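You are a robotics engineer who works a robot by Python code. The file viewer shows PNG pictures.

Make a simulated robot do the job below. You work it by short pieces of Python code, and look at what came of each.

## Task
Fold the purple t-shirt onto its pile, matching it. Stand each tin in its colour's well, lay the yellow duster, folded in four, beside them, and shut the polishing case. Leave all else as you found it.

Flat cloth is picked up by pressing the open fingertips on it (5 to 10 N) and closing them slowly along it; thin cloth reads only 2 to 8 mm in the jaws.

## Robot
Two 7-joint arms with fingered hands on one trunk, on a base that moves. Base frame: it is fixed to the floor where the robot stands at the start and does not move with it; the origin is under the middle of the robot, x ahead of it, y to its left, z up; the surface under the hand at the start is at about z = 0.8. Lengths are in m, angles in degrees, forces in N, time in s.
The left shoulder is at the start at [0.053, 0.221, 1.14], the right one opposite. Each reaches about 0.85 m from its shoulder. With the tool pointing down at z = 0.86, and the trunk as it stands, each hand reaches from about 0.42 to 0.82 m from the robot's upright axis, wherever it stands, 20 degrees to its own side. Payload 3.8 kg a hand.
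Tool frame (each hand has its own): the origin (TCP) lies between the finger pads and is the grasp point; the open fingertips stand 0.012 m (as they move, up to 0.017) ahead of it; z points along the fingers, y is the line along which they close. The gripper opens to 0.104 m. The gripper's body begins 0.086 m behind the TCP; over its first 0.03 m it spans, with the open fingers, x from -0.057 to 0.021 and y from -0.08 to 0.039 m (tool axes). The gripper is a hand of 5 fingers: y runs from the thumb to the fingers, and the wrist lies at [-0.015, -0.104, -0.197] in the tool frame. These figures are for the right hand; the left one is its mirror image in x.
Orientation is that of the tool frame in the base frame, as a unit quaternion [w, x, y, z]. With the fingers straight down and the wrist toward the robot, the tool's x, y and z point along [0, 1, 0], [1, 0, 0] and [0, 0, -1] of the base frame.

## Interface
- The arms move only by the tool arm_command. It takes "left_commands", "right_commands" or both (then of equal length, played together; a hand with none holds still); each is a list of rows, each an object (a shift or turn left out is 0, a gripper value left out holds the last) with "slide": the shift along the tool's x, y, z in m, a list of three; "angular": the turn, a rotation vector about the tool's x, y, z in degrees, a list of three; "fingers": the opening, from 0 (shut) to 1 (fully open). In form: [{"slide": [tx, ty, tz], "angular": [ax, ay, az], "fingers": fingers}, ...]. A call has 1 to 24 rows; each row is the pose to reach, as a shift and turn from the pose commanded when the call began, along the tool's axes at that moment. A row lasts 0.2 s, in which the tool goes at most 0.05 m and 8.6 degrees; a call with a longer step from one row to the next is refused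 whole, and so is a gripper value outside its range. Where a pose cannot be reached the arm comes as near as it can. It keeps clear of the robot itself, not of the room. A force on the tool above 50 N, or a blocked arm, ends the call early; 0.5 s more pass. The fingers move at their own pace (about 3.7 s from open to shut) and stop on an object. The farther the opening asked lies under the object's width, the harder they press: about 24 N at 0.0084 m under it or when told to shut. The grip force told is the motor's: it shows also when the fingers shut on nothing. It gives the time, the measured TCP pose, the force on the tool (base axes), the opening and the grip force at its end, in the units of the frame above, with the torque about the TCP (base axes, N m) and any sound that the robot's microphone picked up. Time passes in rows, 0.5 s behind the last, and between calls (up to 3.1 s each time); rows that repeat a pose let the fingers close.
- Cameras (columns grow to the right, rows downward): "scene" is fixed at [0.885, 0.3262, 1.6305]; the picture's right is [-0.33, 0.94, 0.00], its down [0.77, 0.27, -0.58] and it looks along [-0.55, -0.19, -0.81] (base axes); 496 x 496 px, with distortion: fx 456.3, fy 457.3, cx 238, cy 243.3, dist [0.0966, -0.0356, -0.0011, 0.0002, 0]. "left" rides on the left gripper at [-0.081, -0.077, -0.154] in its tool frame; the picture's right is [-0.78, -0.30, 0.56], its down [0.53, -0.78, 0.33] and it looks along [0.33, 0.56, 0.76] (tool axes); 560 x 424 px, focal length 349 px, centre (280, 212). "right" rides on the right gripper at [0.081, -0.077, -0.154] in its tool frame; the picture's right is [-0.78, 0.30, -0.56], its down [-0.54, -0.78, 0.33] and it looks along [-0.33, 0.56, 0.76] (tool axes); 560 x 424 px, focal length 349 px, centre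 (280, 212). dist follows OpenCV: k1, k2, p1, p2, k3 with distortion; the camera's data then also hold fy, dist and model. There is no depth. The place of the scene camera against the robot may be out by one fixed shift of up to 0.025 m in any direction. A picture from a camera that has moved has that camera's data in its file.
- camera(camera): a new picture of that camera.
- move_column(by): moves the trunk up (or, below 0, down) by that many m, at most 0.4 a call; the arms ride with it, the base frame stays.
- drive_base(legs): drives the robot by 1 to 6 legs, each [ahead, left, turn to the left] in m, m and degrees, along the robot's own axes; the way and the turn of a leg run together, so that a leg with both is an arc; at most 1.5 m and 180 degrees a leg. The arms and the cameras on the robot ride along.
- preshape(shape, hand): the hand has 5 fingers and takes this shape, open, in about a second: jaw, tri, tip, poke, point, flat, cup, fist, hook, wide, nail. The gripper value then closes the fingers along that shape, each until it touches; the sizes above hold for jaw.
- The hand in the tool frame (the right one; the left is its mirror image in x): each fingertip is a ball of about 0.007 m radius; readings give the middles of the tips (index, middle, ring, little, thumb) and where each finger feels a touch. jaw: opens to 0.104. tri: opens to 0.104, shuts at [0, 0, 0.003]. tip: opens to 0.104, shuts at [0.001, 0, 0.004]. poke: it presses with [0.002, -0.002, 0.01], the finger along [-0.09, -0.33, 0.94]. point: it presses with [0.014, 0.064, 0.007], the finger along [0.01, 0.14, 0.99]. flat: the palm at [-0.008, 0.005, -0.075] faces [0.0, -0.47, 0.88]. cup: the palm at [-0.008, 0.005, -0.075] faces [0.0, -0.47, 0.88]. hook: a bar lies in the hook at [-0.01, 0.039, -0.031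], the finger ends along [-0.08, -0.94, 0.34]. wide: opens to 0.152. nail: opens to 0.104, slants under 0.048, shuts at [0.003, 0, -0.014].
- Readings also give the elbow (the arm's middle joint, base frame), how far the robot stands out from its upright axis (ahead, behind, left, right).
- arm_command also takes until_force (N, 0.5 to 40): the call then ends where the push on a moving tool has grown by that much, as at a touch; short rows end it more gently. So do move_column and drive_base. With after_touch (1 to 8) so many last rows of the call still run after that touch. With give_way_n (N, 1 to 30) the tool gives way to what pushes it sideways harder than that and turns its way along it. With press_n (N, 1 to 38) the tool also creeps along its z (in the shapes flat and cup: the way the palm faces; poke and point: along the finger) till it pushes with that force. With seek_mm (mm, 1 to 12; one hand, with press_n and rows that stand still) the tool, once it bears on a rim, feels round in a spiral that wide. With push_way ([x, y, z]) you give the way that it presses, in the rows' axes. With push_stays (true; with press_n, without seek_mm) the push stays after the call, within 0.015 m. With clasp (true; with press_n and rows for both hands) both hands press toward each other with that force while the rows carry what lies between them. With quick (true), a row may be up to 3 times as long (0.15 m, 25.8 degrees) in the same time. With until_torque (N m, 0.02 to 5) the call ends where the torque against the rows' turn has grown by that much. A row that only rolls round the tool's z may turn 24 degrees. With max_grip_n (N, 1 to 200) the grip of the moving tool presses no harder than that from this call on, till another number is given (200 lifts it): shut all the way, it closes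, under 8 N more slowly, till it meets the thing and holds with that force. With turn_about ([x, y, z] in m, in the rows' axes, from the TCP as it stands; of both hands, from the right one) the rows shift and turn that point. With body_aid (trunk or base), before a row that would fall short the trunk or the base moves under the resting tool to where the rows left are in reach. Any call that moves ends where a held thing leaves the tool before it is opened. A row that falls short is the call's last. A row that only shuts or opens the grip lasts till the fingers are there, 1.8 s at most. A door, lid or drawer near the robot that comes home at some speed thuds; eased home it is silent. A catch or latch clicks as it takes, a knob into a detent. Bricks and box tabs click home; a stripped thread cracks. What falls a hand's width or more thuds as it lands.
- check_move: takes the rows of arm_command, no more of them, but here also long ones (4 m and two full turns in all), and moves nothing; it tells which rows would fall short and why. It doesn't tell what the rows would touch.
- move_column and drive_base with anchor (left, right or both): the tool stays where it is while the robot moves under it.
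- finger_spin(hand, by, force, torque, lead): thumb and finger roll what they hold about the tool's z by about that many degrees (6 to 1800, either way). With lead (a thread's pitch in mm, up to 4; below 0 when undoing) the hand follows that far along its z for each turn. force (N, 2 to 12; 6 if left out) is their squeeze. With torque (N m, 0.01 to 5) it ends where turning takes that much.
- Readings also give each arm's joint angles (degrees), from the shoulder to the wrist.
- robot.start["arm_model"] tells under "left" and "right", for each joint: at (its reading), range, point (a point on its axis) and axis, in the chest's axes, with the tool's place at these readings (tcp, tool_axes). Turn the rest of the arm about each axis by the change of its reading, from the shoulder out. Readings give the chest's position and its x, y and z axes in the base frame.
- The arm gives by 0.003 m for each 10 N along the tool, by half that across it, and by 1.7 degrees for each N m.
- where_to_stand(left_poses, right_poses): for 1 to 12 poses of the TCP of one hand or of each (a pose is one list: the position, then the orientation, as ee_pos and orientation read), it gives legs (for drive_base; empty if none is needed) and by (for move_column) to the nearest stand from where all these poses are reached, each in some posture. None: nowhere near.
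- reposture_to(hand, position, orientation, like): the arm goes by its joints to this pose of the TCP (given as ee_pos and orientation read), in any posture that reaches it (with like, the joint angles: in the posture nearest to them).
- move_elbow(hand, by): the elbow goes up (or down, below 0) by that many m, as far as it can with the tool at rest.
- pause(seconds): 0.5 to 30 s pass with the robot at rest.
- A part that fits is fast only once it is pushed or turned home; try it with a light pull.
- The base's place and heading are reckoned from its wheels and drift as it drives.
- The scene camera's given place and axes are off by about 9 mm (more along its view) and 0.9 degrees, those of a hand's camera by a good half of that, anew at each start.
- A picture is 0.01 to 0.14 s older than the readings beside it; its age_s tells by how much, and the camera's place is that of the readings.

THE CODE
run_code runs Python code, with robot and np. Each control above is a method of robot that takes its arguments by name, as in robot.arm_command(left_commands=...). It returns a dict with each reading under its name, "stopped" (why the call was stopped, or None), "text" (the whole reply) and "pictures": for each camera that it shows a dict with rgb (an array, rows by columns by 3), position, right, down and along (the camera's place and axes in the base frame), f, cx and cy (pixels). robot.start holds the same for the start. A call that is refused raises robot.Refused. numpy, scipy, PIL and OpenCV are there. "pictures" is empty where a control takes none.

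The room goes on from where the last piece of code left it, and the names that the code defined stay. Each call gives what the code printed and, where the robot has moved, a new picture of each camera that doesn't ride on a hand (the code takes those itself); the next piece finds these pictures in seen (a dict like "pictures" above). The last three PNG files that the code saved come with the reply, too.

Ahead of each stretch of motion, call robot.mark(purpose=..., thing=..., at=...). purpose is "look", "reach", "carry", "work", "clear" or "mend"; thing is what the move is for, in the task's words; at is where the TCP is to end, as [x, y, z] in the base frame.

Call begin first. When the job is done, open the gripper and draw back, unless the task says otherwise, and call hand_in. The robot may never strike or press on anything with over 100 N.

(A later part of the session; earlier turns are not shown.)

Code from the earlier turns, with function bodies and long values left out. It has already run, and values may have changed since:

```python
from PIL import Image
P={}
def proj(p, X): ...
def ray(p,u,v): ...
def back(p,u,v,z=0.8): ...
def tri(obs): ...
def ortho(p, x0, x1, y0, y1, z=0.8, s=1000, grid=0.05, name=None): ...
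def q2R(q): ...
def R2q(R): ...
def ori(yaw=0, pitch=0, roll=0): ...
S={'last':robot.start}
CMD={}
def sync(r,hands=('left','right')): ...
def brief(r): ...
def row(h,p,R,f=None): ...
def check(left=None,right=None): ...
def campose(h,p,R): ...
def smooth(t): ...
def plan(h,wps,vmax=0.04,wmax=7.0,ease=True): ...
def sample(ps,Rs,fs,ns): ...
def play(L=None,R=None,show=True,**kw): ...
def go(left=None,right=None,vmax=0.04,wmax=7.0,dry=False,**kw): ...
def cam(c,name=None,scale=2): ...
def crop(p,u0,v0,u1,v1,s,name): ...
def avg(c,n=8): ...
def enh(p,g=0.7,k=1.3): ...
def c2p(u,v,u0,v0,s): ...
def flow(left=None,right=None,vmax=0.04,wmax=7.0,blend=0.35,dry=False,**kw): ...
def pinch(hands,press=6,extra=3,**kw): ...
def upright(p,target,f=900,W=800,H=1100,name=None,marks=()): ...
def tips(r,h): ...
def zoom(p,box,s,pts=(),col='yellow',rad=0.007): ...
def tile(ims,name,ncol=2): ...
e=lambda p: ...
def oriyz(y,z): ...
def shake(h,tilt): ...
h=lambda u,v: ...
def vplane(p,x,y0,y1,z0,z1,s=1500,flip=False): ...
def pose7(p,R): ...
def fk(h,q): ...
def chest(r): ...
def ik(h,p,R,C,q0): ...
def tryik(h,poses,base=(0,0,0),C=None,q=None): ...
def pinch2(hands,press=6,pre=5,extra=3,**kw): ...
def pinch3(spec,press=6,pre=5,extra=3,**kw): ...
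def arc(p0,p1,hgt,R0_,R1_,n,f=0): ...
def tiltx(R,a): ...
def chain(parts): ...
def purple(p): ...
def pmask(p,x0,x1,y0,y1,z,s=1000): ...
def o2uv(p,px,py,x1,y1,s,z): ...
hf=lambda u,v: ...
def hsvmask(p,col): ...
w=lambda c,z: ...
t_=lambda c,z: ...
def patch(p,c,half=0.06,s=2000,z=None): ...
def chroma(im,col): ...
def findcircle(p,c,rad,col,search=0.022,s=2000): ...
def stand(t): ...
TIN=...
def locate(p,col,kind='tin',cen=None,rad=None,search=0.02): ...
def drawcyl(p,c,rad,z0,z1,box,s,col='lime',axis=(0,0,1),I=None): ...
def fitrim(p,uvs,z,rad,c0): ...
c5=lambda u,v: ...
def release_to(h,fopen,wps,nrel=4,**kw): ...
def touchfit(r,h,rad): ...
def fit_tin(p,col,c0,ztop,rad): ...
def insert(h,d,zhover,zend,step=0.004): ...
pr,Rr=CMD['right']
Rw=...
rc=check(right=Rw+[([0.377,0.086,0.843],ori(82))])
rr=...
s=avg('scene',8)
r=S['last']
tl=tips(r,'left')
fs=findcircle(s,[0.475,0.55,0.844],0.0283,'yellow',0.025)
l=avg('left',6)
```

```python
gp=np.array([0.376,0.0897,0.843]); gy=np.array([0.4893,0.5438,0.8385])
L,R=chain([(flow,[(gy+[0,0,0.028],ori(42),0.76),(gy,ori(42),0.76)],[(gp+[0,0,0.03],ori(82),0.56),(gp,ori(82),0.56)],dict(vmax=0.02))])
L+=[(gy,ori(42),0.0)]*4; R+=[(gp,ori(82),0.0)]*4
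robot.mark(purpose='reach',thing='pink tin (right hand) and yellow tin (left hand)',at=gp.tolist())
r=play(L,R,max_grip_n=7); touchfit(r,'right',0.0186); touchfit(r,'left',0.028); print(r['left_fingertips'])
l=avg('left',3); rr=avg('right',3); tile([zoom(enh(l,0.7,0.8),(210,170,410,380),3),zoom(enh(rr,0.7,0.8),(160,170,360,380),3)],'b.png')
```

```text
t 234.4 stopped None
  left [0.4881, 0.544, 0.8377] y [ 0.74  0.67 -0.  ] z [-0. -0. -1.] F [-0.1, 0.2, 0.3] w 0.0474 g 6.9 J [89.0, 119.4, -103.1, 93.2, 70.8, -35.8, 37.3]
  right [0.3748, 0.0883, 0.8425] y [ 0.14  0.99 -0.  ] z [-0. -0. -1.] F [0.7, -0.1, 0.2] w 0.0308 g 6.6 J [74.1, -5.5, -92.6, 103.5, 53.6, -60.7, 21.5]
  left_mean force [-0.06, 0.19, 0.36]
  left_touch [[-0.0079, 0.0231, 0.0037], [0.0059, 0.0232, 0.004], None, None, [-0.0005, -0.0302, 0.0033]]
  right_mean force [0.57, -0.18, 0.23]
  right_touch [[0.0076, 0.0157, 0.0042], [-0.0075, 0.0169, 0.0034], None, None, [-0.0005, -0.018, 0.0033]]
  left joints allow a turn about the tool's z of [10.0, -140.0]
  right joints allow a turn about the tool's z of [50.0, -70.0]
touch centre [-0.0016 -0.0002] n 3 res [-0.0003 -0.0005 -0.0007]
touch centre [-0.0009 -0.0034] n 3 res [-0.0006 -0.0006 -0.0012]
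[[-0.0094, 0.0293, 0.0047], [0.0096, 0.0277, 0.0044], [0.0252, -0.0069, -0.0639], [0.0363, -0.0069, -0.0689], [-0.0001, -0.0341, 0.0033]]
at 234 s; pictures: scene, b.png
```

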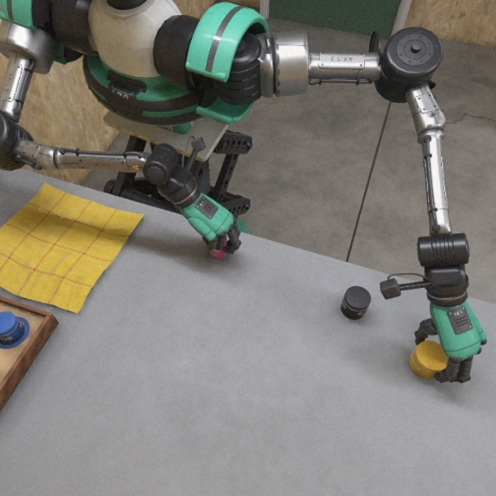

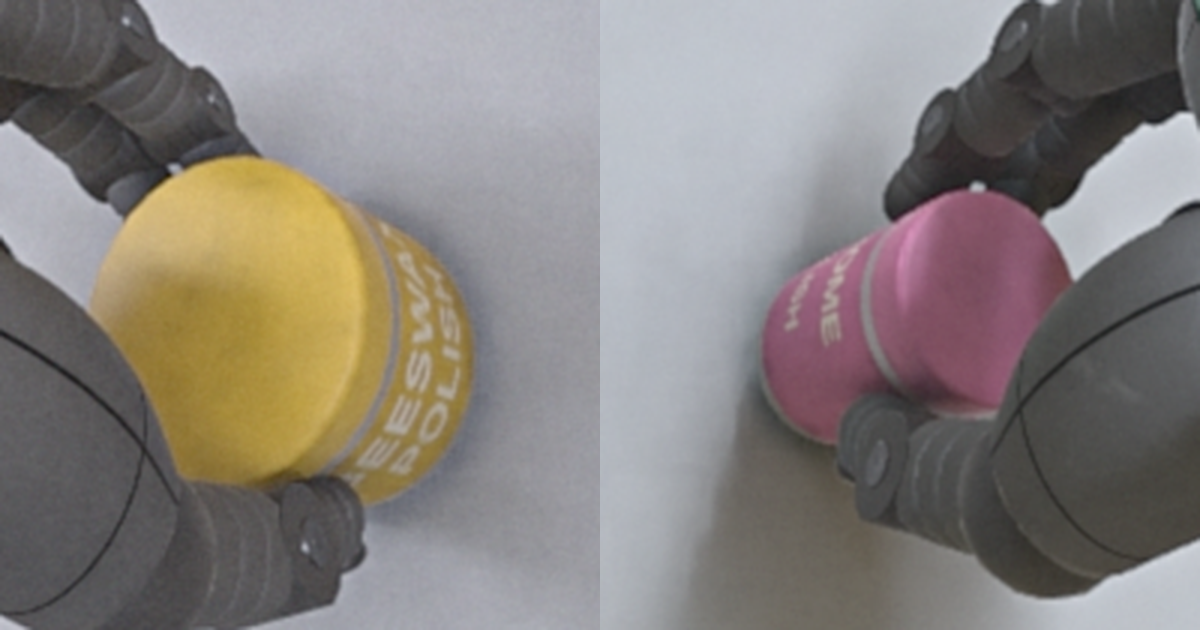

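```python
pl,Rl=CMD['left']; pr,Rr=CMD['right']
Rw=[(pr+[0,0,0.04],Rr,0),([0.47,-0.08,0.93],ori(52),0),([0.65,-0.305,0.925],ori(10),0),([0.688,-0.3225,0.886],ori(5),0)]
Lw=[(pl+[0,0,0.04],Rl,0),([0.56,0.40,0.94],ori(28),0),([0.66,0.17,0.95],ori(0),0),([0.675,0.13,0.95],ori(-5),0)]
rc=check(left=Lw,right=Rw+[([0.688,-0.3225,0.85],ori(5))][:0])
if rc['text'].startswith('every row'):
    robot.mark(purpose='carry',thing='pink tin to the pink well (yellow tin follows)',at=[0.688,-0.3225,0.851])
    r=flow(left=Lw,right=Rw,vmax=0.033,max_grip_n=9); tc=touchfit(r,'right',0.018); touchfit(r,'left',0.0272)
    rr=avg('right',6); P['hp']=rr
    f=locate(rr,'pink','well',search=0.01)
    est=np.array(r['right_ee_pos'])+q2R(r['right_orientation']).apply([tc[0]+0.0044,tc[1]-0.0003,0]); print('tin (camera frame)',est.round(4))
    zb=r['right_ee_pos'][2]-0.0425
    I=drawcyl(rr,est,0.0183,zb,zb+0.055,(160,190,350,380),5); drawcyl(rr,f['X'],f['r'],0.83,0.83,(160,190,350,380),5,'yellow',I=I); I.save('b.png')
```

```text
every row is in reach
left fingertips at the last pose, as now bent (base frame): [[0.702, 0.119, 0.946], [0.703, 0.137, 0.946], [0.669, 0.156, 1.014], [0.67, 0.167, 1.019], [0.639, 0.134, 0.947]]
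right fingertips at the last pose, as now bent (base frame): [[0.708, -0.312, 0.881], [0.711, -0.33, 0.882], [0.684, -0.348, 0.95], [0.686, -0.36, 0.956], [0.664, -0.325, 0.883]]
t 239.0 stopped None
  left [0.6739, 0.1301, 0.9509] y [ 1.   -0.08  0.  ] z [ 0. -0. -1.] F [0.0, 0.2, -0.7] w 0.0468 g 9.0 J [87.7, 83.1, -77.5, 116.7, 65.8, -63.0, 42.0]
  right [0.6884, -0.323, 0.8857] y [ 1.    0.09 -0.  ] z [-0.   -0.01 -1.  ] F [0.2, 0.3, -0.8] w 0.0297 g 9.3 J [77.0, 41.3, -72.6, 99.0, 49.1, -68.1, 45.1]
  left_touch [[-0.0098, 0.0251, 0.0042], [0.006, 0.0227, 0.0042], None, None, [-0.002, -0.0303, 0.003]]
  right_touch [[0.0066, 0.0158, 0.0036], [-0.0077, 0.0169, 0.0034], None, None, [0.0005, -0.0192, 0.0033]]
  left joints allow a turn about the tool's z of [190.0, -150.0]
  right joints allow a turn about the tool's z of [130.0, -120.0]
touch centre [-0.0015 -0.0006] n 3 res [0.0002 0.0005 0.0007]
touch centre [-0.0048 -0.0024] n 3 res [0.0007 0.0001 0.0008]
well pink (array([ 0.6882, -0.3224,  0.83  ]), np.float64(0.0287), np.float64(0.6))
tin (camera frame) [ 0.6873 -0.3202  0.8857]
at 239 s; pictures: scene, b.png
```

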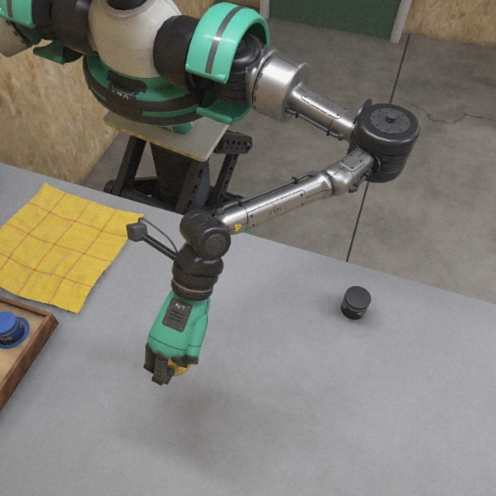

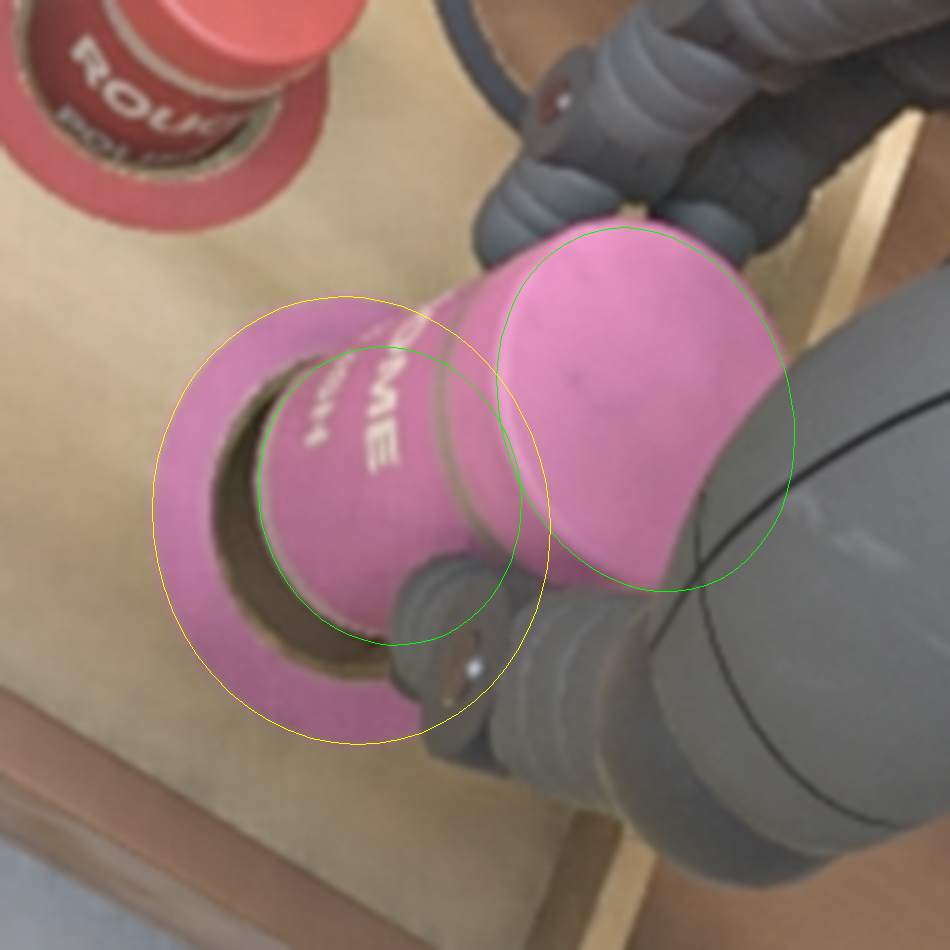

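```python
sA,lA,rA=P['A']
for nm,a,b in [('lid top right outer',(297,13),(771,219)),('lid hinge right',(532,176),(536,434)),('case far right',(541,179),(526,442)),('case near right',(785,125),(378,735)),('hinge',(514,265),(432,360))]:
    X,e_=tri([(lA,*hf(*a)),(rA,*hf(*b))]); print(nm,X.round(3),e_)
r=insert('right',(0.0003,-0.0028),0.880,0.843); touchfit(r,'left',0.0272)
rr=cam('right'); l=cam('left'); tile([zoom(enh(rr,0.7,0.8),(160,170,360,380),3),zoom(enh(l,0.7,0.8),(210,170,410,380),3)],'b.png')
```

```text
lid top right outer [ 0.888 -0.59   1.051] [array([1.5, 0.7]), array([ 1.4, -1.5])]
lid hinge right [ 0.84  -0.593  0.858] [array([-0.2, -0.1]), array([-0.1,  0.2])]
case far right [ 0.831 -0.59   0.855] [array([-0.1, -0.1]), array([-0.1,  0.1])]
case near right [ 0.634 -0.596  0.85 ] [array([-1.3,  0.4]), array([-0.5,  1.8])]
hinge [ 0.833 -0.51   0.857] [array([-0.3, -0.1]), array([-0.2,  0.3])]
t 241.9 stopped stopped in row 12 (right hand): the force on the tool changed by as much as was asked; the commanded pose now lies on the row's line, as far along as the tool got
  left [0.674, 0.1301, 0.9506] y [ 1.   -0.08  0.  ] z [ 0. -0. -1.] F [-0.1, 0.2, -0.7] w 0.0468 g 9.0 J [87.7, 83.1, -77.5, 116.7, 65.9, -63.0, 42.0]
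  right [0.6894, -0.3251, 0.8507] y [ 1.    0.1  -0.01] z [-0.01 -0.01 -1.  ] F [0.4, 0.2, -0.2] w 0.0306 g 9.0 J [73.5, 40.9, -73.6, 97.2, 46.0, -64.5, 45.4]
  left_touch [[-0.0075, 0.0242, 0.004], [0.0059, 0.0236, 0.0046], None, None, [-0.0013, -0.0301, 0.0029]]
  right_touch [[0.0069, 0.0159, 0.0047], [-0.0075, 0.0168, 0.0028], None, None, [-0.0019, -0.0191, 0.0035]]
  right joints allow a turn about the tool's z of [130.0, -110.0]
  stopped in row 12 (right hand) the force on the tool changed by as much as was asked; the commanded pose now lies on the row's line, as far along as the tool got
touch centre [-0.0018 -0.0026] n 3 res [0.0002 0.0001 0.0003]
at 242 s; pictures: scene, b.png
```

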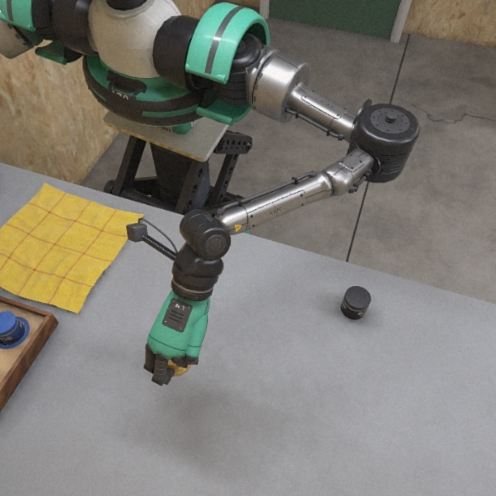

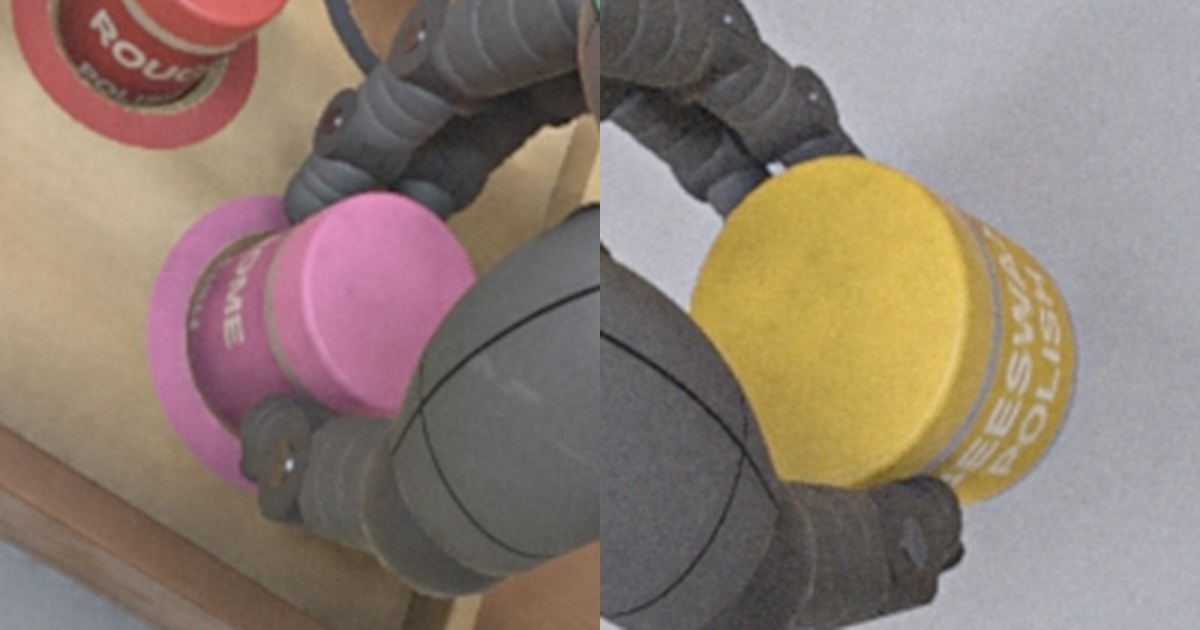

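```python
pr,Rr=CMD['right']
Rw=[(pr+[0,0,0.05],Rr,0.48),([0.63,-0.41,0.97],ori(12),0.48),([0.56,-0.48,1.0],ori(20),0.48),([0.53,-0.50,1.0],ori(22),0.48)]
Lw=[([0.70,0.07,0.95],ori(-9),0),([0.745,-0.08,0.935],ori(-22),0),([0.778,-0.19,0.905],ori(-29),0),([0.787,-0.212,0.883],ori(-30),0)]
rc=check(left=Lw+[([0.787,-0.212,0.845],ori(-30))],right=Rw+[Rw[-1]])
if rc['text'].startswith('every row'):
    robot.mark(purpose='clear',thing='pink tin',at=[0.53,-0.50,1.0])
    r=play(R=[(pr,Rr,0.48)]*2,show=False)
    robot.mark(purpose='carry',thing='yellow tin to the yellow well',at=[0.787,-0.212,0.846])
    r=flow(left=Lw,right=Rw,vmax=0.03); tc=touchfit(r,'left',0.0272)
    l=avg('left',6); P['hy']=l
    f=locate(l,'yellow','well',search=0.012); f2=locate(l,'black','well',search=0.015)
    est=np.array(r['left_ee_pos'])+q2R(r['left_orientation']).apply([-0.002-0.0045,-0.003,0]); print('tin (camera frame)',est.round(4))
    zb=r['left_ee_pos'][2]-0.0377; box=(230,180,430,380)
    I=drawcyl(l,est,0.028,zb,zb+0.044,box,5)
    if f: drawcyl(l,f['X'],f['r'],0.83,0.83,box,5,'red',I=I)
    I.save('b.png'); Image.fromarray(enh(l)['rgb']).save('a.png')
```

```text
every row is in reach
left fingertips at the last pose, as now bent (base frame): [[0.809, -0.233, 0.842], [0.817, -0.217, 0.842], [0.796, -0.187, 0.911], [0.801, -0.176, 0.916], [0.758, -0.194, 0.843]]
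right fingertips at the last pose, as now bent (base frame): [[0.543, -0.484, 0.994], [0.551, -0.5, 0.995], [0.533, -0.525, 1.063], [0.535, -0.537, 1.068], [0.505, -0.509, 0.995]]
t 247.3 stopped None
  left [0.788, -0.2115, 0.8849] y [ 0.87 -0.5  -0.  ] z [-0. -0. -1.] F [0.1, 0.2, -0.7] w 0.0469 g 8.8 J [86.9, 19.2, -81.4, 66.5, 60.7, -56.7, 29.9]
  right [0.5285, -0.5003, 0.9983] y [0.93 0.37 0.  ] z [ 0. -0. -1.] F [0.3, -0.3, -0.2] w 0.0493 g 0.2 J [75.7, 90.8, -57.8, 122.2, 93.5, -60.6, 2.9]
  left_touch [[-0.0075, 0.024, 0.0044], [0.0056, 0.0234, 0.0039], None, None, [-0.0016, -0.0301, 0.0027]]
  left joints allow a turn about the tool's z of [50.0, -80.0]
  right joints allow a turn about the tool's z of [170.0, -170.0]
touch centre [-0.0021 -0.0028] n 3 res [0.0001 0.0001 0.0002]
well yellow (array([ 0.7862, -0.2156,  0.83  ]), np.float64(0.0387), np.float64(0.56))
well black (array([ 0.7886, -0.3285,  0.83  ]), np.float64(0.0356), np.float64(1.0))
tin (camera frame) [ 0.7822 -0.2157  0.8849]
at 247 s; pictures: scene, b.png, a.png
```

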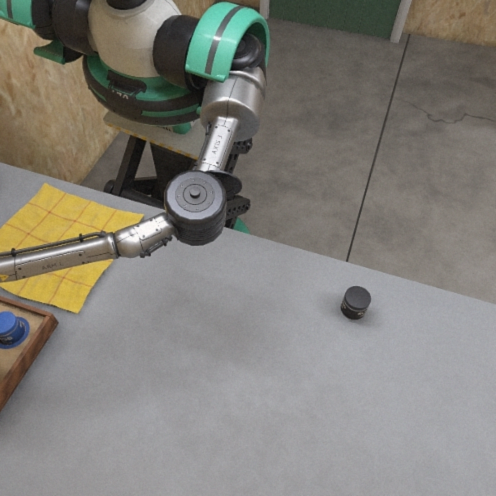

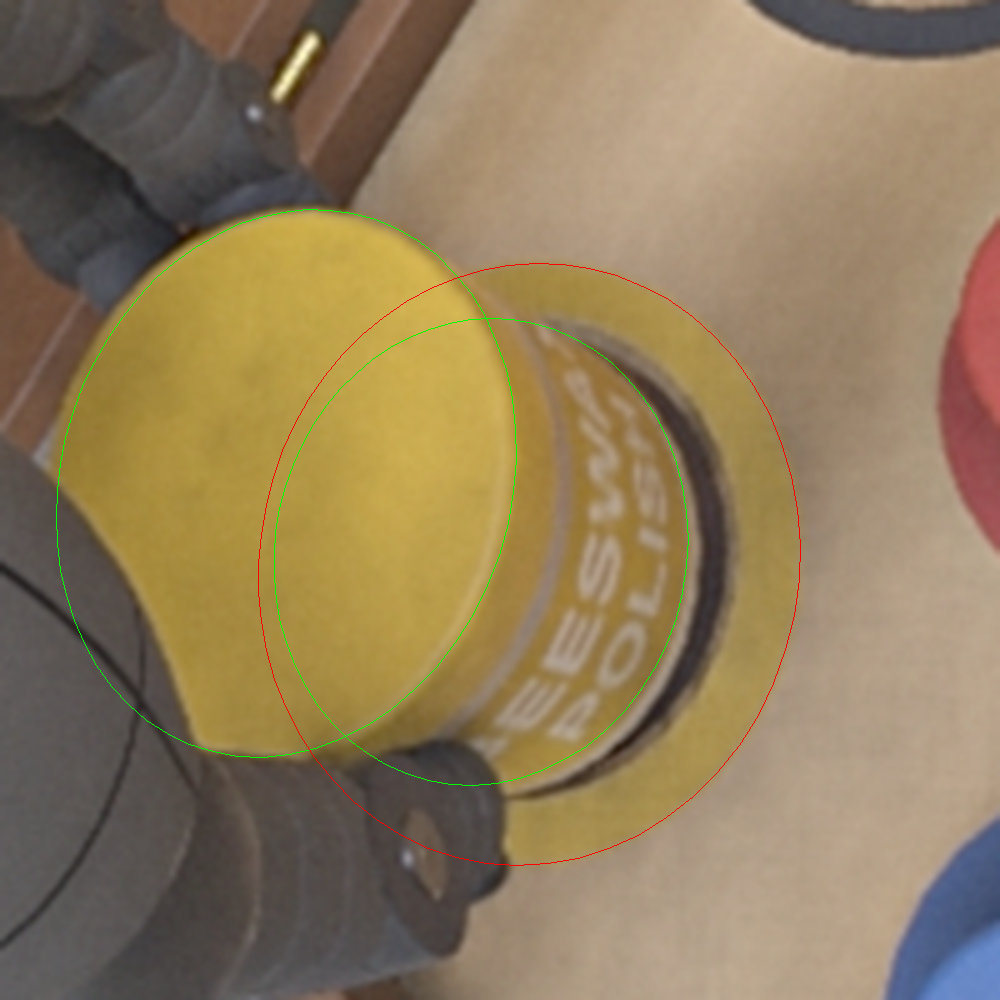

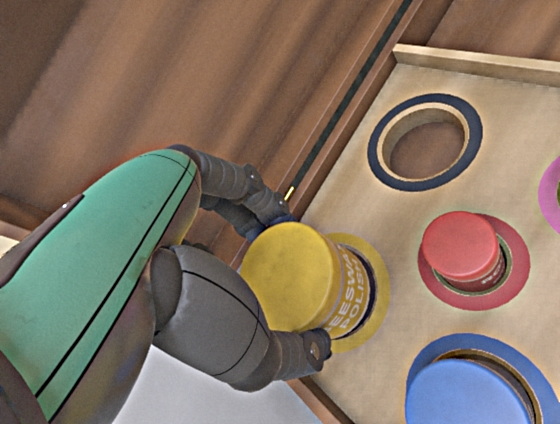

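```python
c5=lambda u,v:c2p(u,v,230,180,5)
bot=[c5(*x) for x in[(575,335),(630,375),(675,440),(698,520),(697,600),(670,685),(620,750),(560,783),(515,795)]]
top=[c5(*x) for x in[(310,208),(200,235),(120,305),(65,405),(440,260),(495,350),(508,450),(490,580),(430,680),(240,750)]]
dz=0.0055
for rad in(0.027,0.0275): print(rad,'bottom',fitrim(l,bot,zb+dz,rad,[0.78,-0.215]),'top',fitrim(l,top,zb+dz+0.0425,rad,[0.78,-0.215]))
f=findcircle(l,[0.784,-0.216,0.829+dz],0.0375,'yellow',0.01); print(f['X'],f['r'])
```

```text
0.027 bottom (array([ 0.77682464, -0.21652586]), np.float64(0.0008014927614533977)) top (array([ 0.78005468, -0.21654468]), np.float64(0.001323888279553008))
0.0275 bottom (array([ 0.77740243, -0.21625306]), np.float64(0.00048601574129012587)) top (array([ 0.78013082, -0.21619666]), np.float64(0.0008307086937444572))
[ 0.78392493 -0.21613726  0.8345    ] 0.03789454303883406
at 247 s; pictures: none, as the robot has not moved
```

```python
r=insert('left',(0.0058,0.0001),0.876,0.838); touchfit(r,'left',0.0272)
l=cam('left'); zoom(enh(l,0.7,0.8),(200,170,430,390),4).save('b.png')
```

```text
t 250.6 stopped stopped in row 13 (left hand): the force on the tool changed by as much as was asked; the commanded pose now lies on the row's line, as far along as the tool got
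  left [0.7944, -0.2116, 0.847] y [ 0.87 -0.49 -0.  ] z [-0. -0. -1.] F [0.1, 0.2, -0.2] w 0.047 g 8.6 J [84.4, 17.3, -83.3, 61.9, 60.1, -52.2, 28.9]
  right [0.5284, -0.5006, 0.998] y [0.93 0.37 0.  ] z [ 0.  0. -1.] F [0.1, -0.3, 0.2] w 0.0493 g 0.1 J [75.7, 90.7, -57.8, 122.1, 93.5, -60.8, 2.9]
  left_touch [[-0.0076, 0.0248, 0.0039], [0.0058, 0.0227, 0.0035], None, None, [-0.0009, -0.0303, 0.0025]]
  left joints allow a turn about the tool's z of [50.0, -70.0]
  stopped in row 13 (left hand) the force on the tool changed by as much as was asked; the commanded pose now lies on the row's line, as far along as the tool got
touch centre [-0.004  -0.0027] n 3 res [0.0005 0.     0.0006]
at 251 s; pictures: scene, b.png
```

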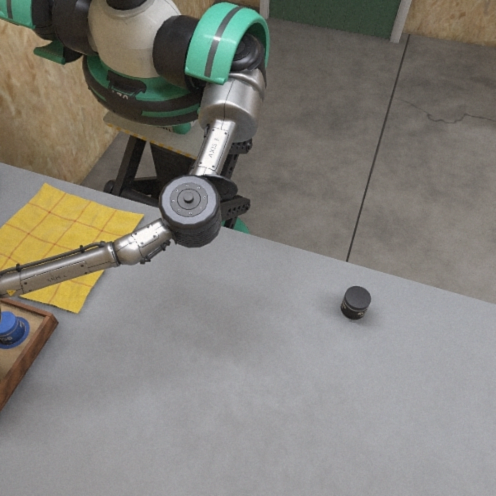

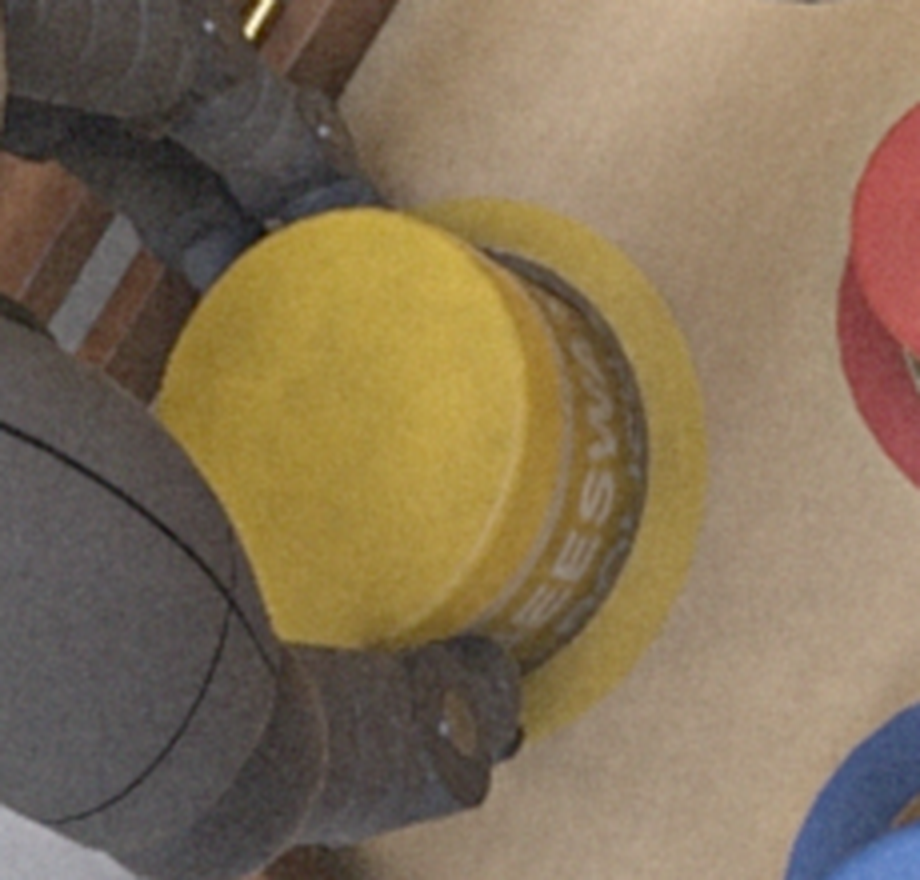

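```python
pl,Rl=CMD['left']; TIN['black'][:3]=[0.416,0.392,0.025]
Lw=[(pl+[-0.001,0,0.035],Rl,0.58),([0.76,-0.17,0.935],ori(-26),0.58),([0.62,0.13,0.95],ori(0),0.72),([0.45,0.37,0.92],ori(22),0.72),([0.415,0.394,0.892],ori(25),0.72)]
rc=check(left=Lw+[([0.415,0.394,0.84],ori(25))])
if rc['text'].startswith('every row'):
    robot.mark(purpose='reach',thing='black tin (after letting go of the yellow one)',at=[0.415,0.394,0.84])
    r=play(L=release_to('left',0.58,Lw,nrel=2,vmax=0.042))
    l=avg('left',4); f=locate(l,'black')
    tile([Image.fromarray(enh(l)['rgb']),drawcyl(l,f['X'],0.025,0.8,0.849,(265,215,415,365),4)],'a.png')
```

```text
every row is in reach
left fingertips at the last pose, as now bent (base frame): [[0.446, 0.4, 0.833], [0.438, 0.415, 0.834], [0.401, 0.416, 0.902], [0.395, 0.427, 0.907], [0.384, 0.381, 0.834]]
t 256.5 stopped None
  left [0.4152, 0.3958, 0.8899] y [0.91 0.42 0.01] z [ 0.01 -0.   -1.  ] F [-0.1, 0.3, 0.4] w 0.0757 g 0.0 J [82.4, 145.8, -96.4, 130.0, 73.6, -34.5, 27.2]
  right [0.5281, -0.5005, 0.9981] y [0.93 0.37 0.  ] z [ 0. -0. -1.] F [0.0, -0.3, 0.3] w 0.0493 g 0.1 J [75.8, 90.8, -57.7, 122.2, 93.6, -60.8, 2.9]
  left joints allow a turn about the tool's z of [190.0, -140.0]
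tin black (array([0.4175, 0.3916, 0.849 ]), np.float64(0.0257), np.float64(0.74))
at 256 s; pictures: scene, a.png
```

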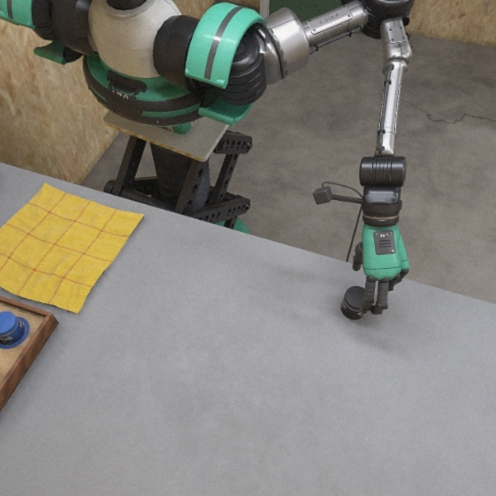

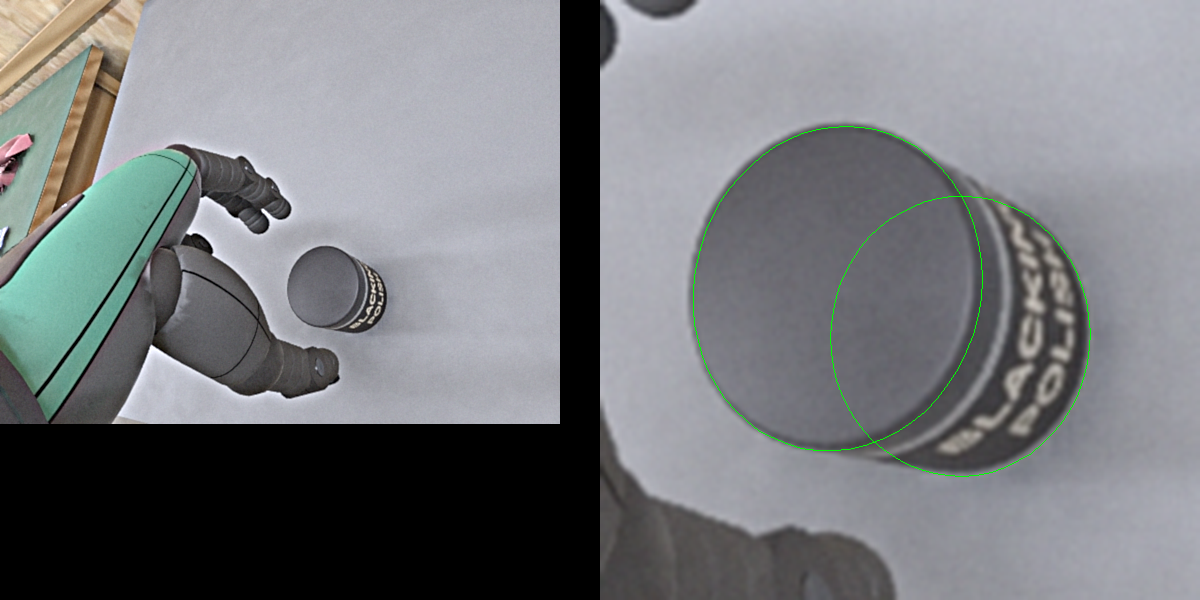

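```python
gk=np.array([0.4165,0.3928,0.842])
L=flow(left=[(gk+[0,0,0.025],ori(25),0.68),(gk,ori(25),0.68)],vmax=0.02,dry=True)['left']+[(gk,ori(25),0.0)]*4
r=play(L=L,max_grip_n=7); tc=touchfit(r,'left',0.024); zg=r['left_ee_pos'][2]-0.8
ok=tc is not None and sum(t is not None for t in r['left_touch'])==3 and abs(tc[0])<0.0045
Lw=[(gk+[0,0,0.04],ori(25),0),([0.58,0.15,0.95],ori(0),0),([0.73,-0.16,0.955],ori(-16),0),([0.78,-0.305,0.925],ori(-20),0),([0.795,-0.3245,0.884],ori(-20),0)]
rc=check(left=Lw+[([0.795,-0.3245,0.845],ori(-20))])
if ok and rc['text'].startswith('every row'):
    robot.mark(purpose='carry',thing='black tin to the black well',at=[0.795,-0.3245,0.849])
    r=flow(left=Lw,vmax=0.036,max_grip_n=9); tc=touchfit(r,'left',0.024)
    l=avg('left',6); P['hk']=l
    f=findcircle(l,[0.787,-0.328,0.829+dz],0.0345,'black',0.01); print(f['X'],f['r'],f['inl'])
    est=np.array(r['left_ee_pos'])+q2R(r['left_orientation']).apply([tc[0]-0.0075,tc[1]-0.004,0]); print('tin (camera frame)',est.round(4))
    zb=r['left_ee_pos'][2]-zg+dz; box=(230,180,430,380)
    I=drawcyl(l,est,0.0243,zb,zb+0.048,box,5); drawcyl(l,f['X'],f['r'],0.829+dz,0.829+dz,box,5,'red',I=I); I.save('b.png')
```

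```text
t 260.9 stopped None
  left [0.4171, 0.3942, 0.8398] y [0.91 0.42 0.01] z [ 0.01 -0.   -1.  ] F [-0.2, 0.3, 0.6] w 0.0414 g 6.9 J [86.3, 141.5, -106.8, 127.3, 60.8, -30.9, 34.2]
  right [0.5281, -0.5006, 0.9981] y [0.93 0.37 0.  ] z [ 0.  0. -1.] F [0.0, -0.4, 0.2] w 0.0493 g 0.1 J [75.6, 90.7, -57.9, 122.1, 93.4, -60.6, 2.9]
  left_mean force [-0.27, 0.35, 0.36]
  left_touch [[-0.0068, 0.0221, 0.0038], [0.0082, 0.0223, 0.0043], None, None, [-0.0002, -0.0258, 0.0034]]
  right_mean force [0.04, -0.48, 0.24]
  left joints allow a turn about the tool's z of [10.0, -140.0]
touch centre [ 0.0008 -0.001 ] n 3 res [0.0004 0.0005 0.0008]
every row is in reach
left fingertips at the last pose, as now bent (base frame): [[0.816, -0.342, 0.84], [0.823, -0.325, 0.84], [0.798, -0.299, 0.909], [0.801, -0.287, 0.915], [0.765, -0.314, 0.841]]
t 267.3 stopped None
  left [0.7937, -0.3239, 0.8831] y [ 0.94 -0.35  0.01] z [ 0.01 -0.   -1.  ] F [0.0, 0.2, -0.8] w 0.041 g 8.9 J [88.9, -8.5, -81.8, 35.1, 55.0, -56.4, 37.8]
  right [0.5288, -0.5006, 0.998] y [0.93 0.37 0.  ] z [ 0. -0. -1.] F [0.4, -0.3, -0.1] w 0.0493 g 0.1 J [75.7, 90.7, -57.9, 122.1, 93.4, -60.6, 2.9]
  left_touch [[-0.0066, 0.0214, 0.004], [0.0082, 0.022, 0.0035], None, None, [-0.0003, -0.0255, 0.0032]]
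  left joints allow a turn about the tool's z of [30.0, -20.0]
touch centre [ 0.0016 -0.0013] n 3 res [0.0001 0.0002 0.0003]
[ 0.78570054 -0.33011573  0.8345    ] 0.03484879594345023 0.6111111111111112
tin (camera frame) [ 0.7867 -0.3276  0.8831]
at 267 s; pictures: scene, b.png
```

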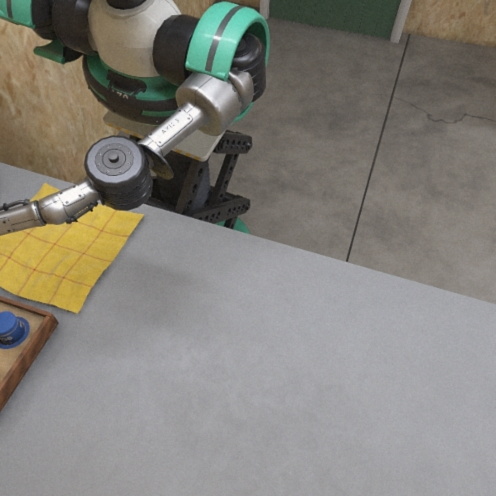

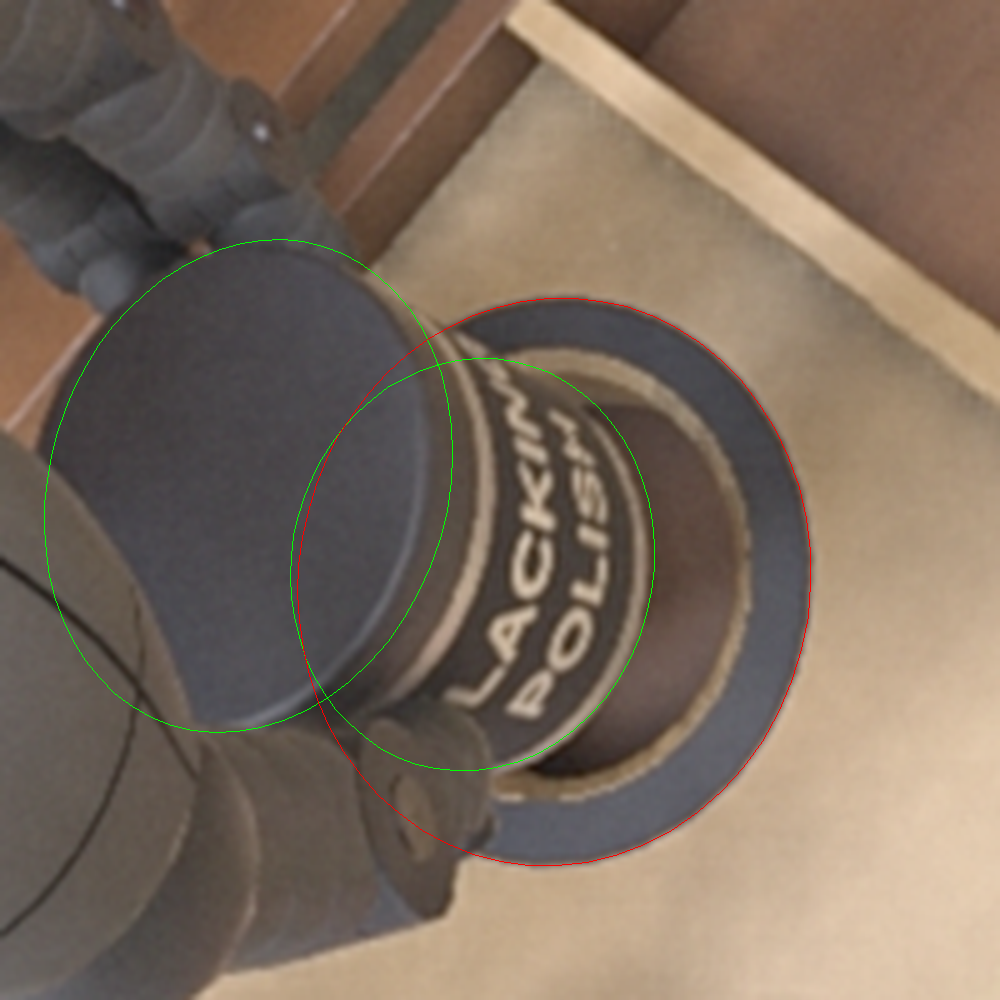

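```python
r=insert('left',(-0.0013,-0.0031),0.878,0.842); touchfit(r,'left',0.024)
l=cam('left'); zoom(enh(l,0.7,0.8),(200,170,430,390),4).save('b.png')
```

```text
t 270.2 stopped stopped in row 12 (left hand): the force on the tool changed by as much as was asked; the commanded pose now lies on the row's line, as far along as the tool got
  left [0.793, -0.3276, 0.8495] y [ 0.94 -0.35  0.01] z [ 0.01 -0.   -1.  ] F [0.2, 0.2, 0.1] w 0.0411 g 9.2 J [85.9, -11.4, -82.0, 29.7, 53.3, -52.5, 36.9]
  right [0.5289, -0.5008, 0.9977] y [0.93 0.37 0.  ] z [ 0.  0. -1.] F [0.5, -0.1, 0.0] w 0.0493 g 0.1 J [75.6, 90.7, -57.9, 122.1, 93.4, -60.6, 2.9]
  left_touch [[-0.0063, 0.022, 0.0044], [0.0077, 0.0221, 0.0035], None, None, [0.0003, -0.0258, 0.0024]]
  left joints allow a turn about the tool's z of [20.0, -10.0]
  stopped in row 12 (left hand) the force on the tool changed by as much as was asked; the commanded pose now lies on the row's line, as far along as the tool got
touch centre [ 0.0008 -0.0012] n 3 res [0.0003 0.0003 0.0006]
at 270 s; pictures: scene, b.png
```

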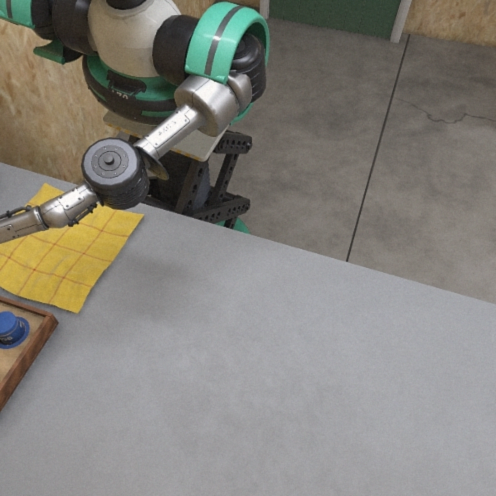

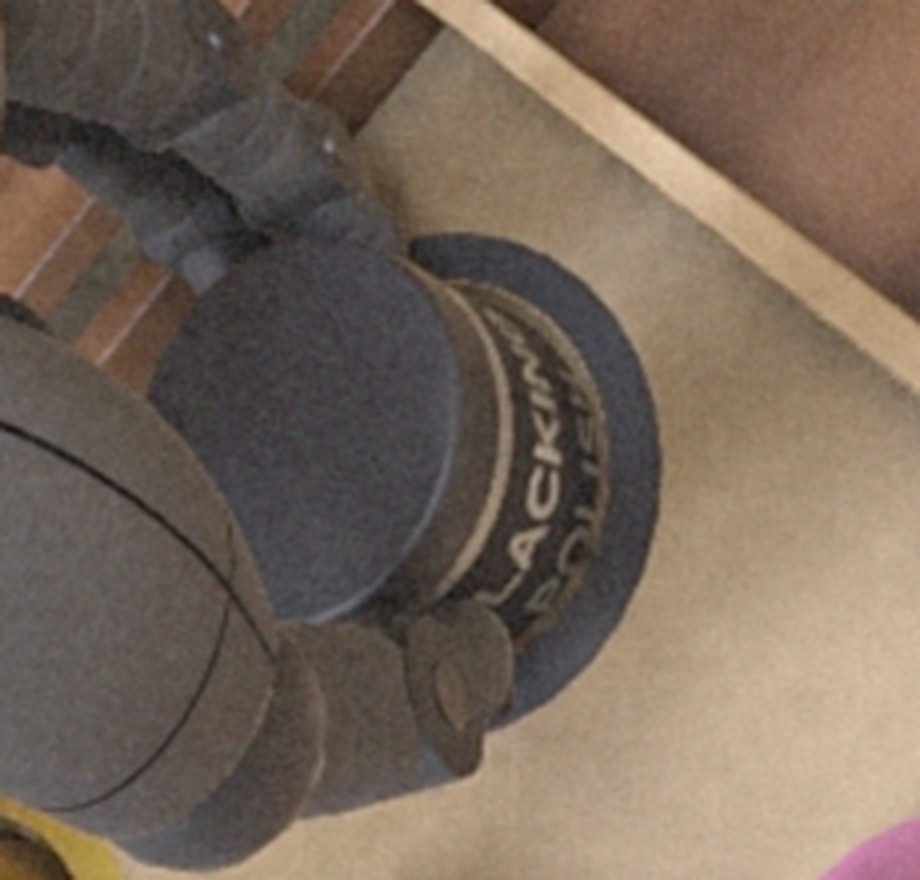

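```python
RLd=ori(-92,0,6); RRd=ori(88,0,6)
Lw=[([0.785,-0.325,0.89],ori(-20)),([0.70,-0.28,0.94],ori(-50)),([0.595,-0.268,0.87],RLd),([0.595,-0.268,0.813],RLd)]
Rw=[([0.50,-0.47,0.99],ori(30)),([0.42,-0.36,0.94],ori(60,0,3)),([0.355,-0.258,0.87],RRd),([0.355,-0.258,0.813],RRd)]
Lw+=[([0.60,-0.25,0.97],RLd),([0.69,-0.11,0.97],RLd),([0.69,0.01,0.825],ori(-92,-15,6))]
Rw+=[([0.36,-0.24,0.97],RRd),([0.45,-0.10,0.97],RRd),([0.45,0.02,0.825],ori(88,-15,6))]
Lw+=[([0.64,0.06,0.9],ori(-50)),([0.57,0.02,0.813],ori(-22,0,-8))]
Rw+=[([0.5,-0.08,0.9],ori(50)),([0.57,-0.09,0.813],ori(22,0,8))]
rc=check(left=Lw,right=Rw)
ortho(enh(lA),0.3,0.66,-0.45,-0.08,z=0.801,s=2500,grid=0.02,name='a.png')
ortho(enh(cam('scene')),0.3,0.66,-0.45,-0.08,z=0.801,s=2500,grid=0.02,name='b.png')
```

```text
every row is in reach
left fingertips at the last pose, as now bent (base frame): [[0.59, 0.002, 0.812], [0.597, 0.018, 0.809], [0.578, 0.053, 0.877], [0.581, 0.066, 0.88], [0.54, 0.032, 0.812]]
right fingertips at the last pose, as now bent (base frame): [[0.599, -0.07, 0.809], [0.605, -0.087, 0.806], [0.578, -0.123, 0.862], [0.581, -0.136, 0.868], [0.542, -0.102, 0.808]]
at 270 s; pictures: scene, a.png, b.png
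```

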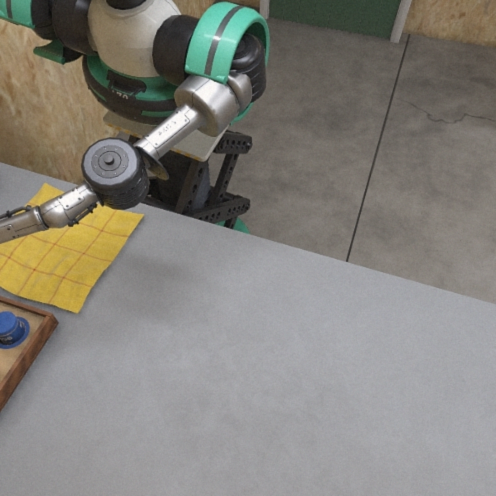

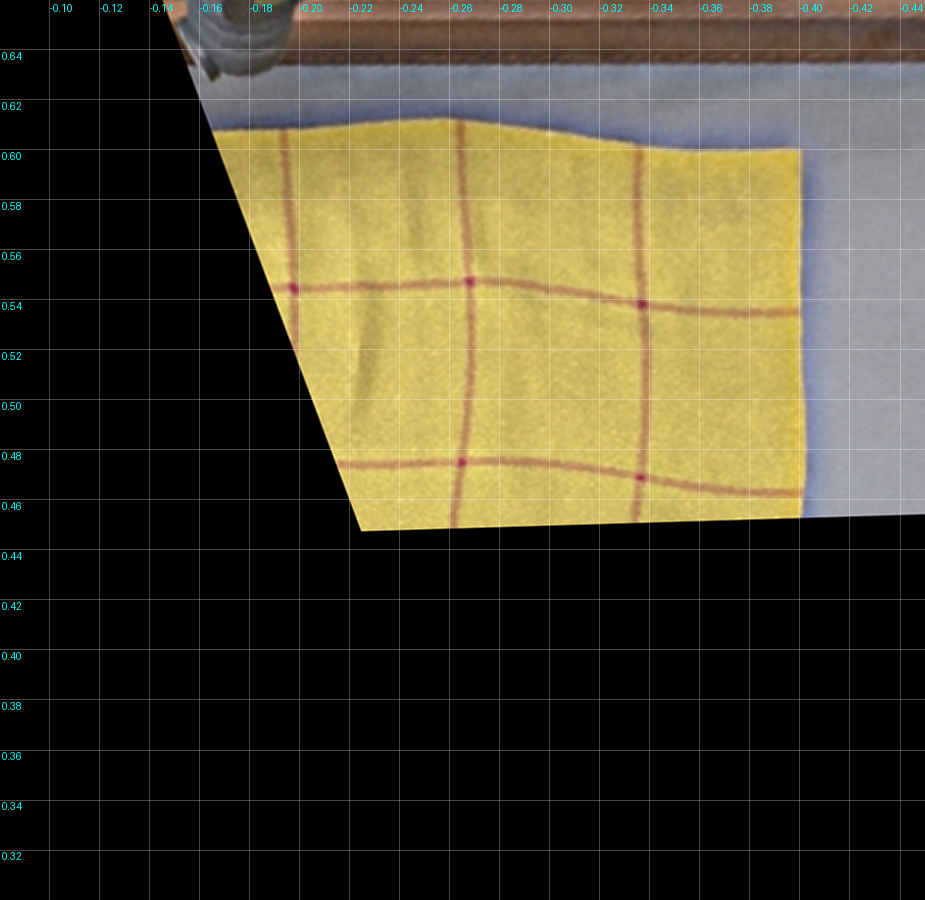

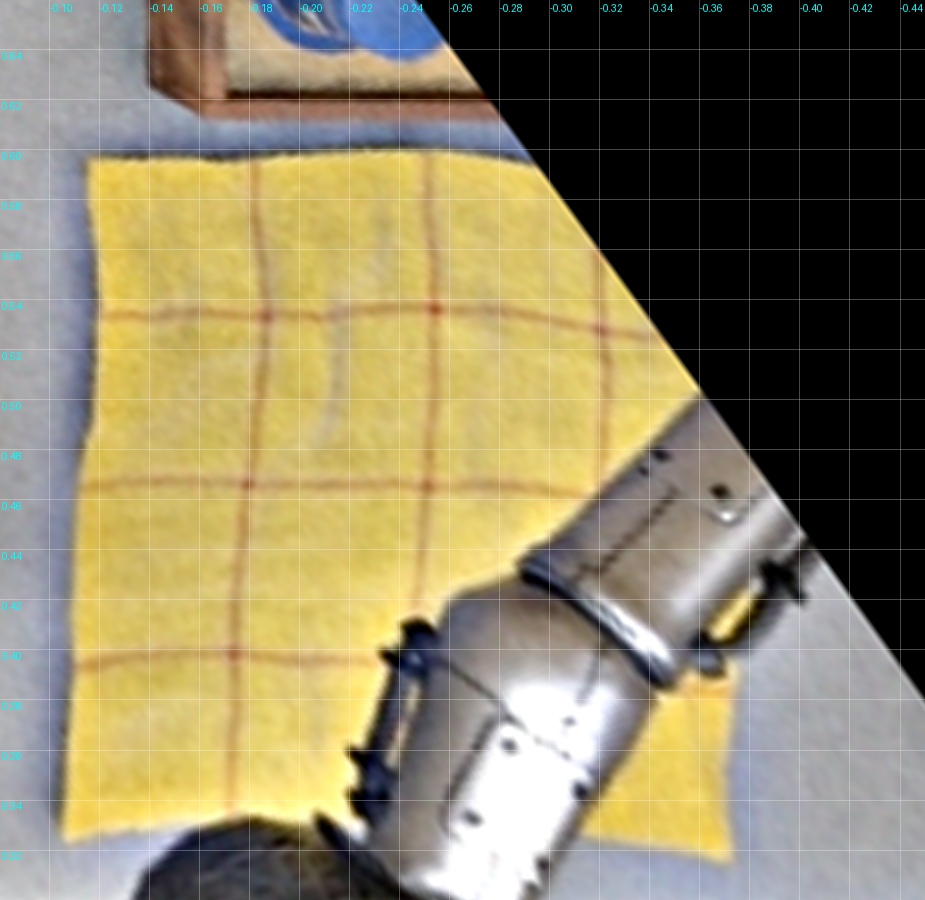

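```python
import inspect
ps=avg('scene',4); pl_=avg('left',4); pr_=avg('right',4)
Image.fromarray(ps['rgb']).resize((992,992),Image.LANCZOS).save('s.png')
tile([Image.fromarray(pl_['rgb']).resize((840,636),Image.LANCZOS),Image.fromarray(pr_['rgb']).resize((840,636),Image.LANCZOS)],'h.png')
ortho(ps,0.28,1.05,-0.8,0.4,0.8,900,0.05,'o.png')
print(S['last']['text'])
```

```text
time_s: 270.2
left_ee_pos: [0.793, -0.3276, 0.8495]
left_orientation: [0.004, 0.82, 0.572, 0.002]
left_force: [0.2, 0.2, 0.1]
left_moment: [-0.03, 0.03, -0.03]
left_gripper_width: 0.0411
left_finger_force: 9.2
left_shape: tri
left_fingertips: [[-0.009, 0.0265, 0.0041], [0.0086, 0.0271, 0.0035], [0.0257, -0.0044, -0.0659], [0.0372, -0.0051, -0.0711], [0.0003, -0.031, 0.0032]]
left_touch: [[-0.0063, 0.022, 0.0044], [0.0077, 0.0221, 0.0035], -, -, [0.0003, -0.0258, 0.0024]]
left_joint angles: [85.9, -11.4, -82.0, 29.7, 53.3, -52.5, 36.9]
left_elbow: [0.462, -0.05, 1.0849]
right_ee_pos: [0.5289, -0.5008, 0.9977]
right_orientation: [0.001, 0.563, 0.827, 0.002]
right_force: [0.5, -0.1, 0.0]
right_moment: [0.03, 0.07, 0.03]
right_gripper_width: 0.0493
right_finger_force: 0.1
right_shape: tri
right_fingertips: [[0.0096, 0.0317, 0.0038], [-0.0099, 0.0323, 0.0041], [-0.0253, -0.007, -0.0552], [-0.0375, -0.0082, -0.0622], [0.0004, -0.0325, 0.0028]]
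right_joint angles: [75.6, 90.7, -57.9, 122.1, 93.4, -60.6, 2.9]
right_elbow: [0.127, -0.658, 1.1479]
left joints allow a turn about the tool's z of: [20.0, -10.0]
trunk travel left (down, up): [-0.221, 0.236]
robot x, y, heading: [0.1216, -0.1399, -7.7]
stands out: [0.76, 0.37, 0.33, 0.58]
chest position: [0.1332, -0.1407, 1.1477]
chest axes: [[0.9799, -0.1349, -0.1467], [0.1364, 0.9907, 0.0002], [0.1453, -0.0202, 0.9892]]
stopped in row 12 (left hand): the force on the tool changed by as much as was asked; the commanded pose now lies on the row's line, as far along as the tool got
at 270 s; pictures: s.png, h.png, o.png
```

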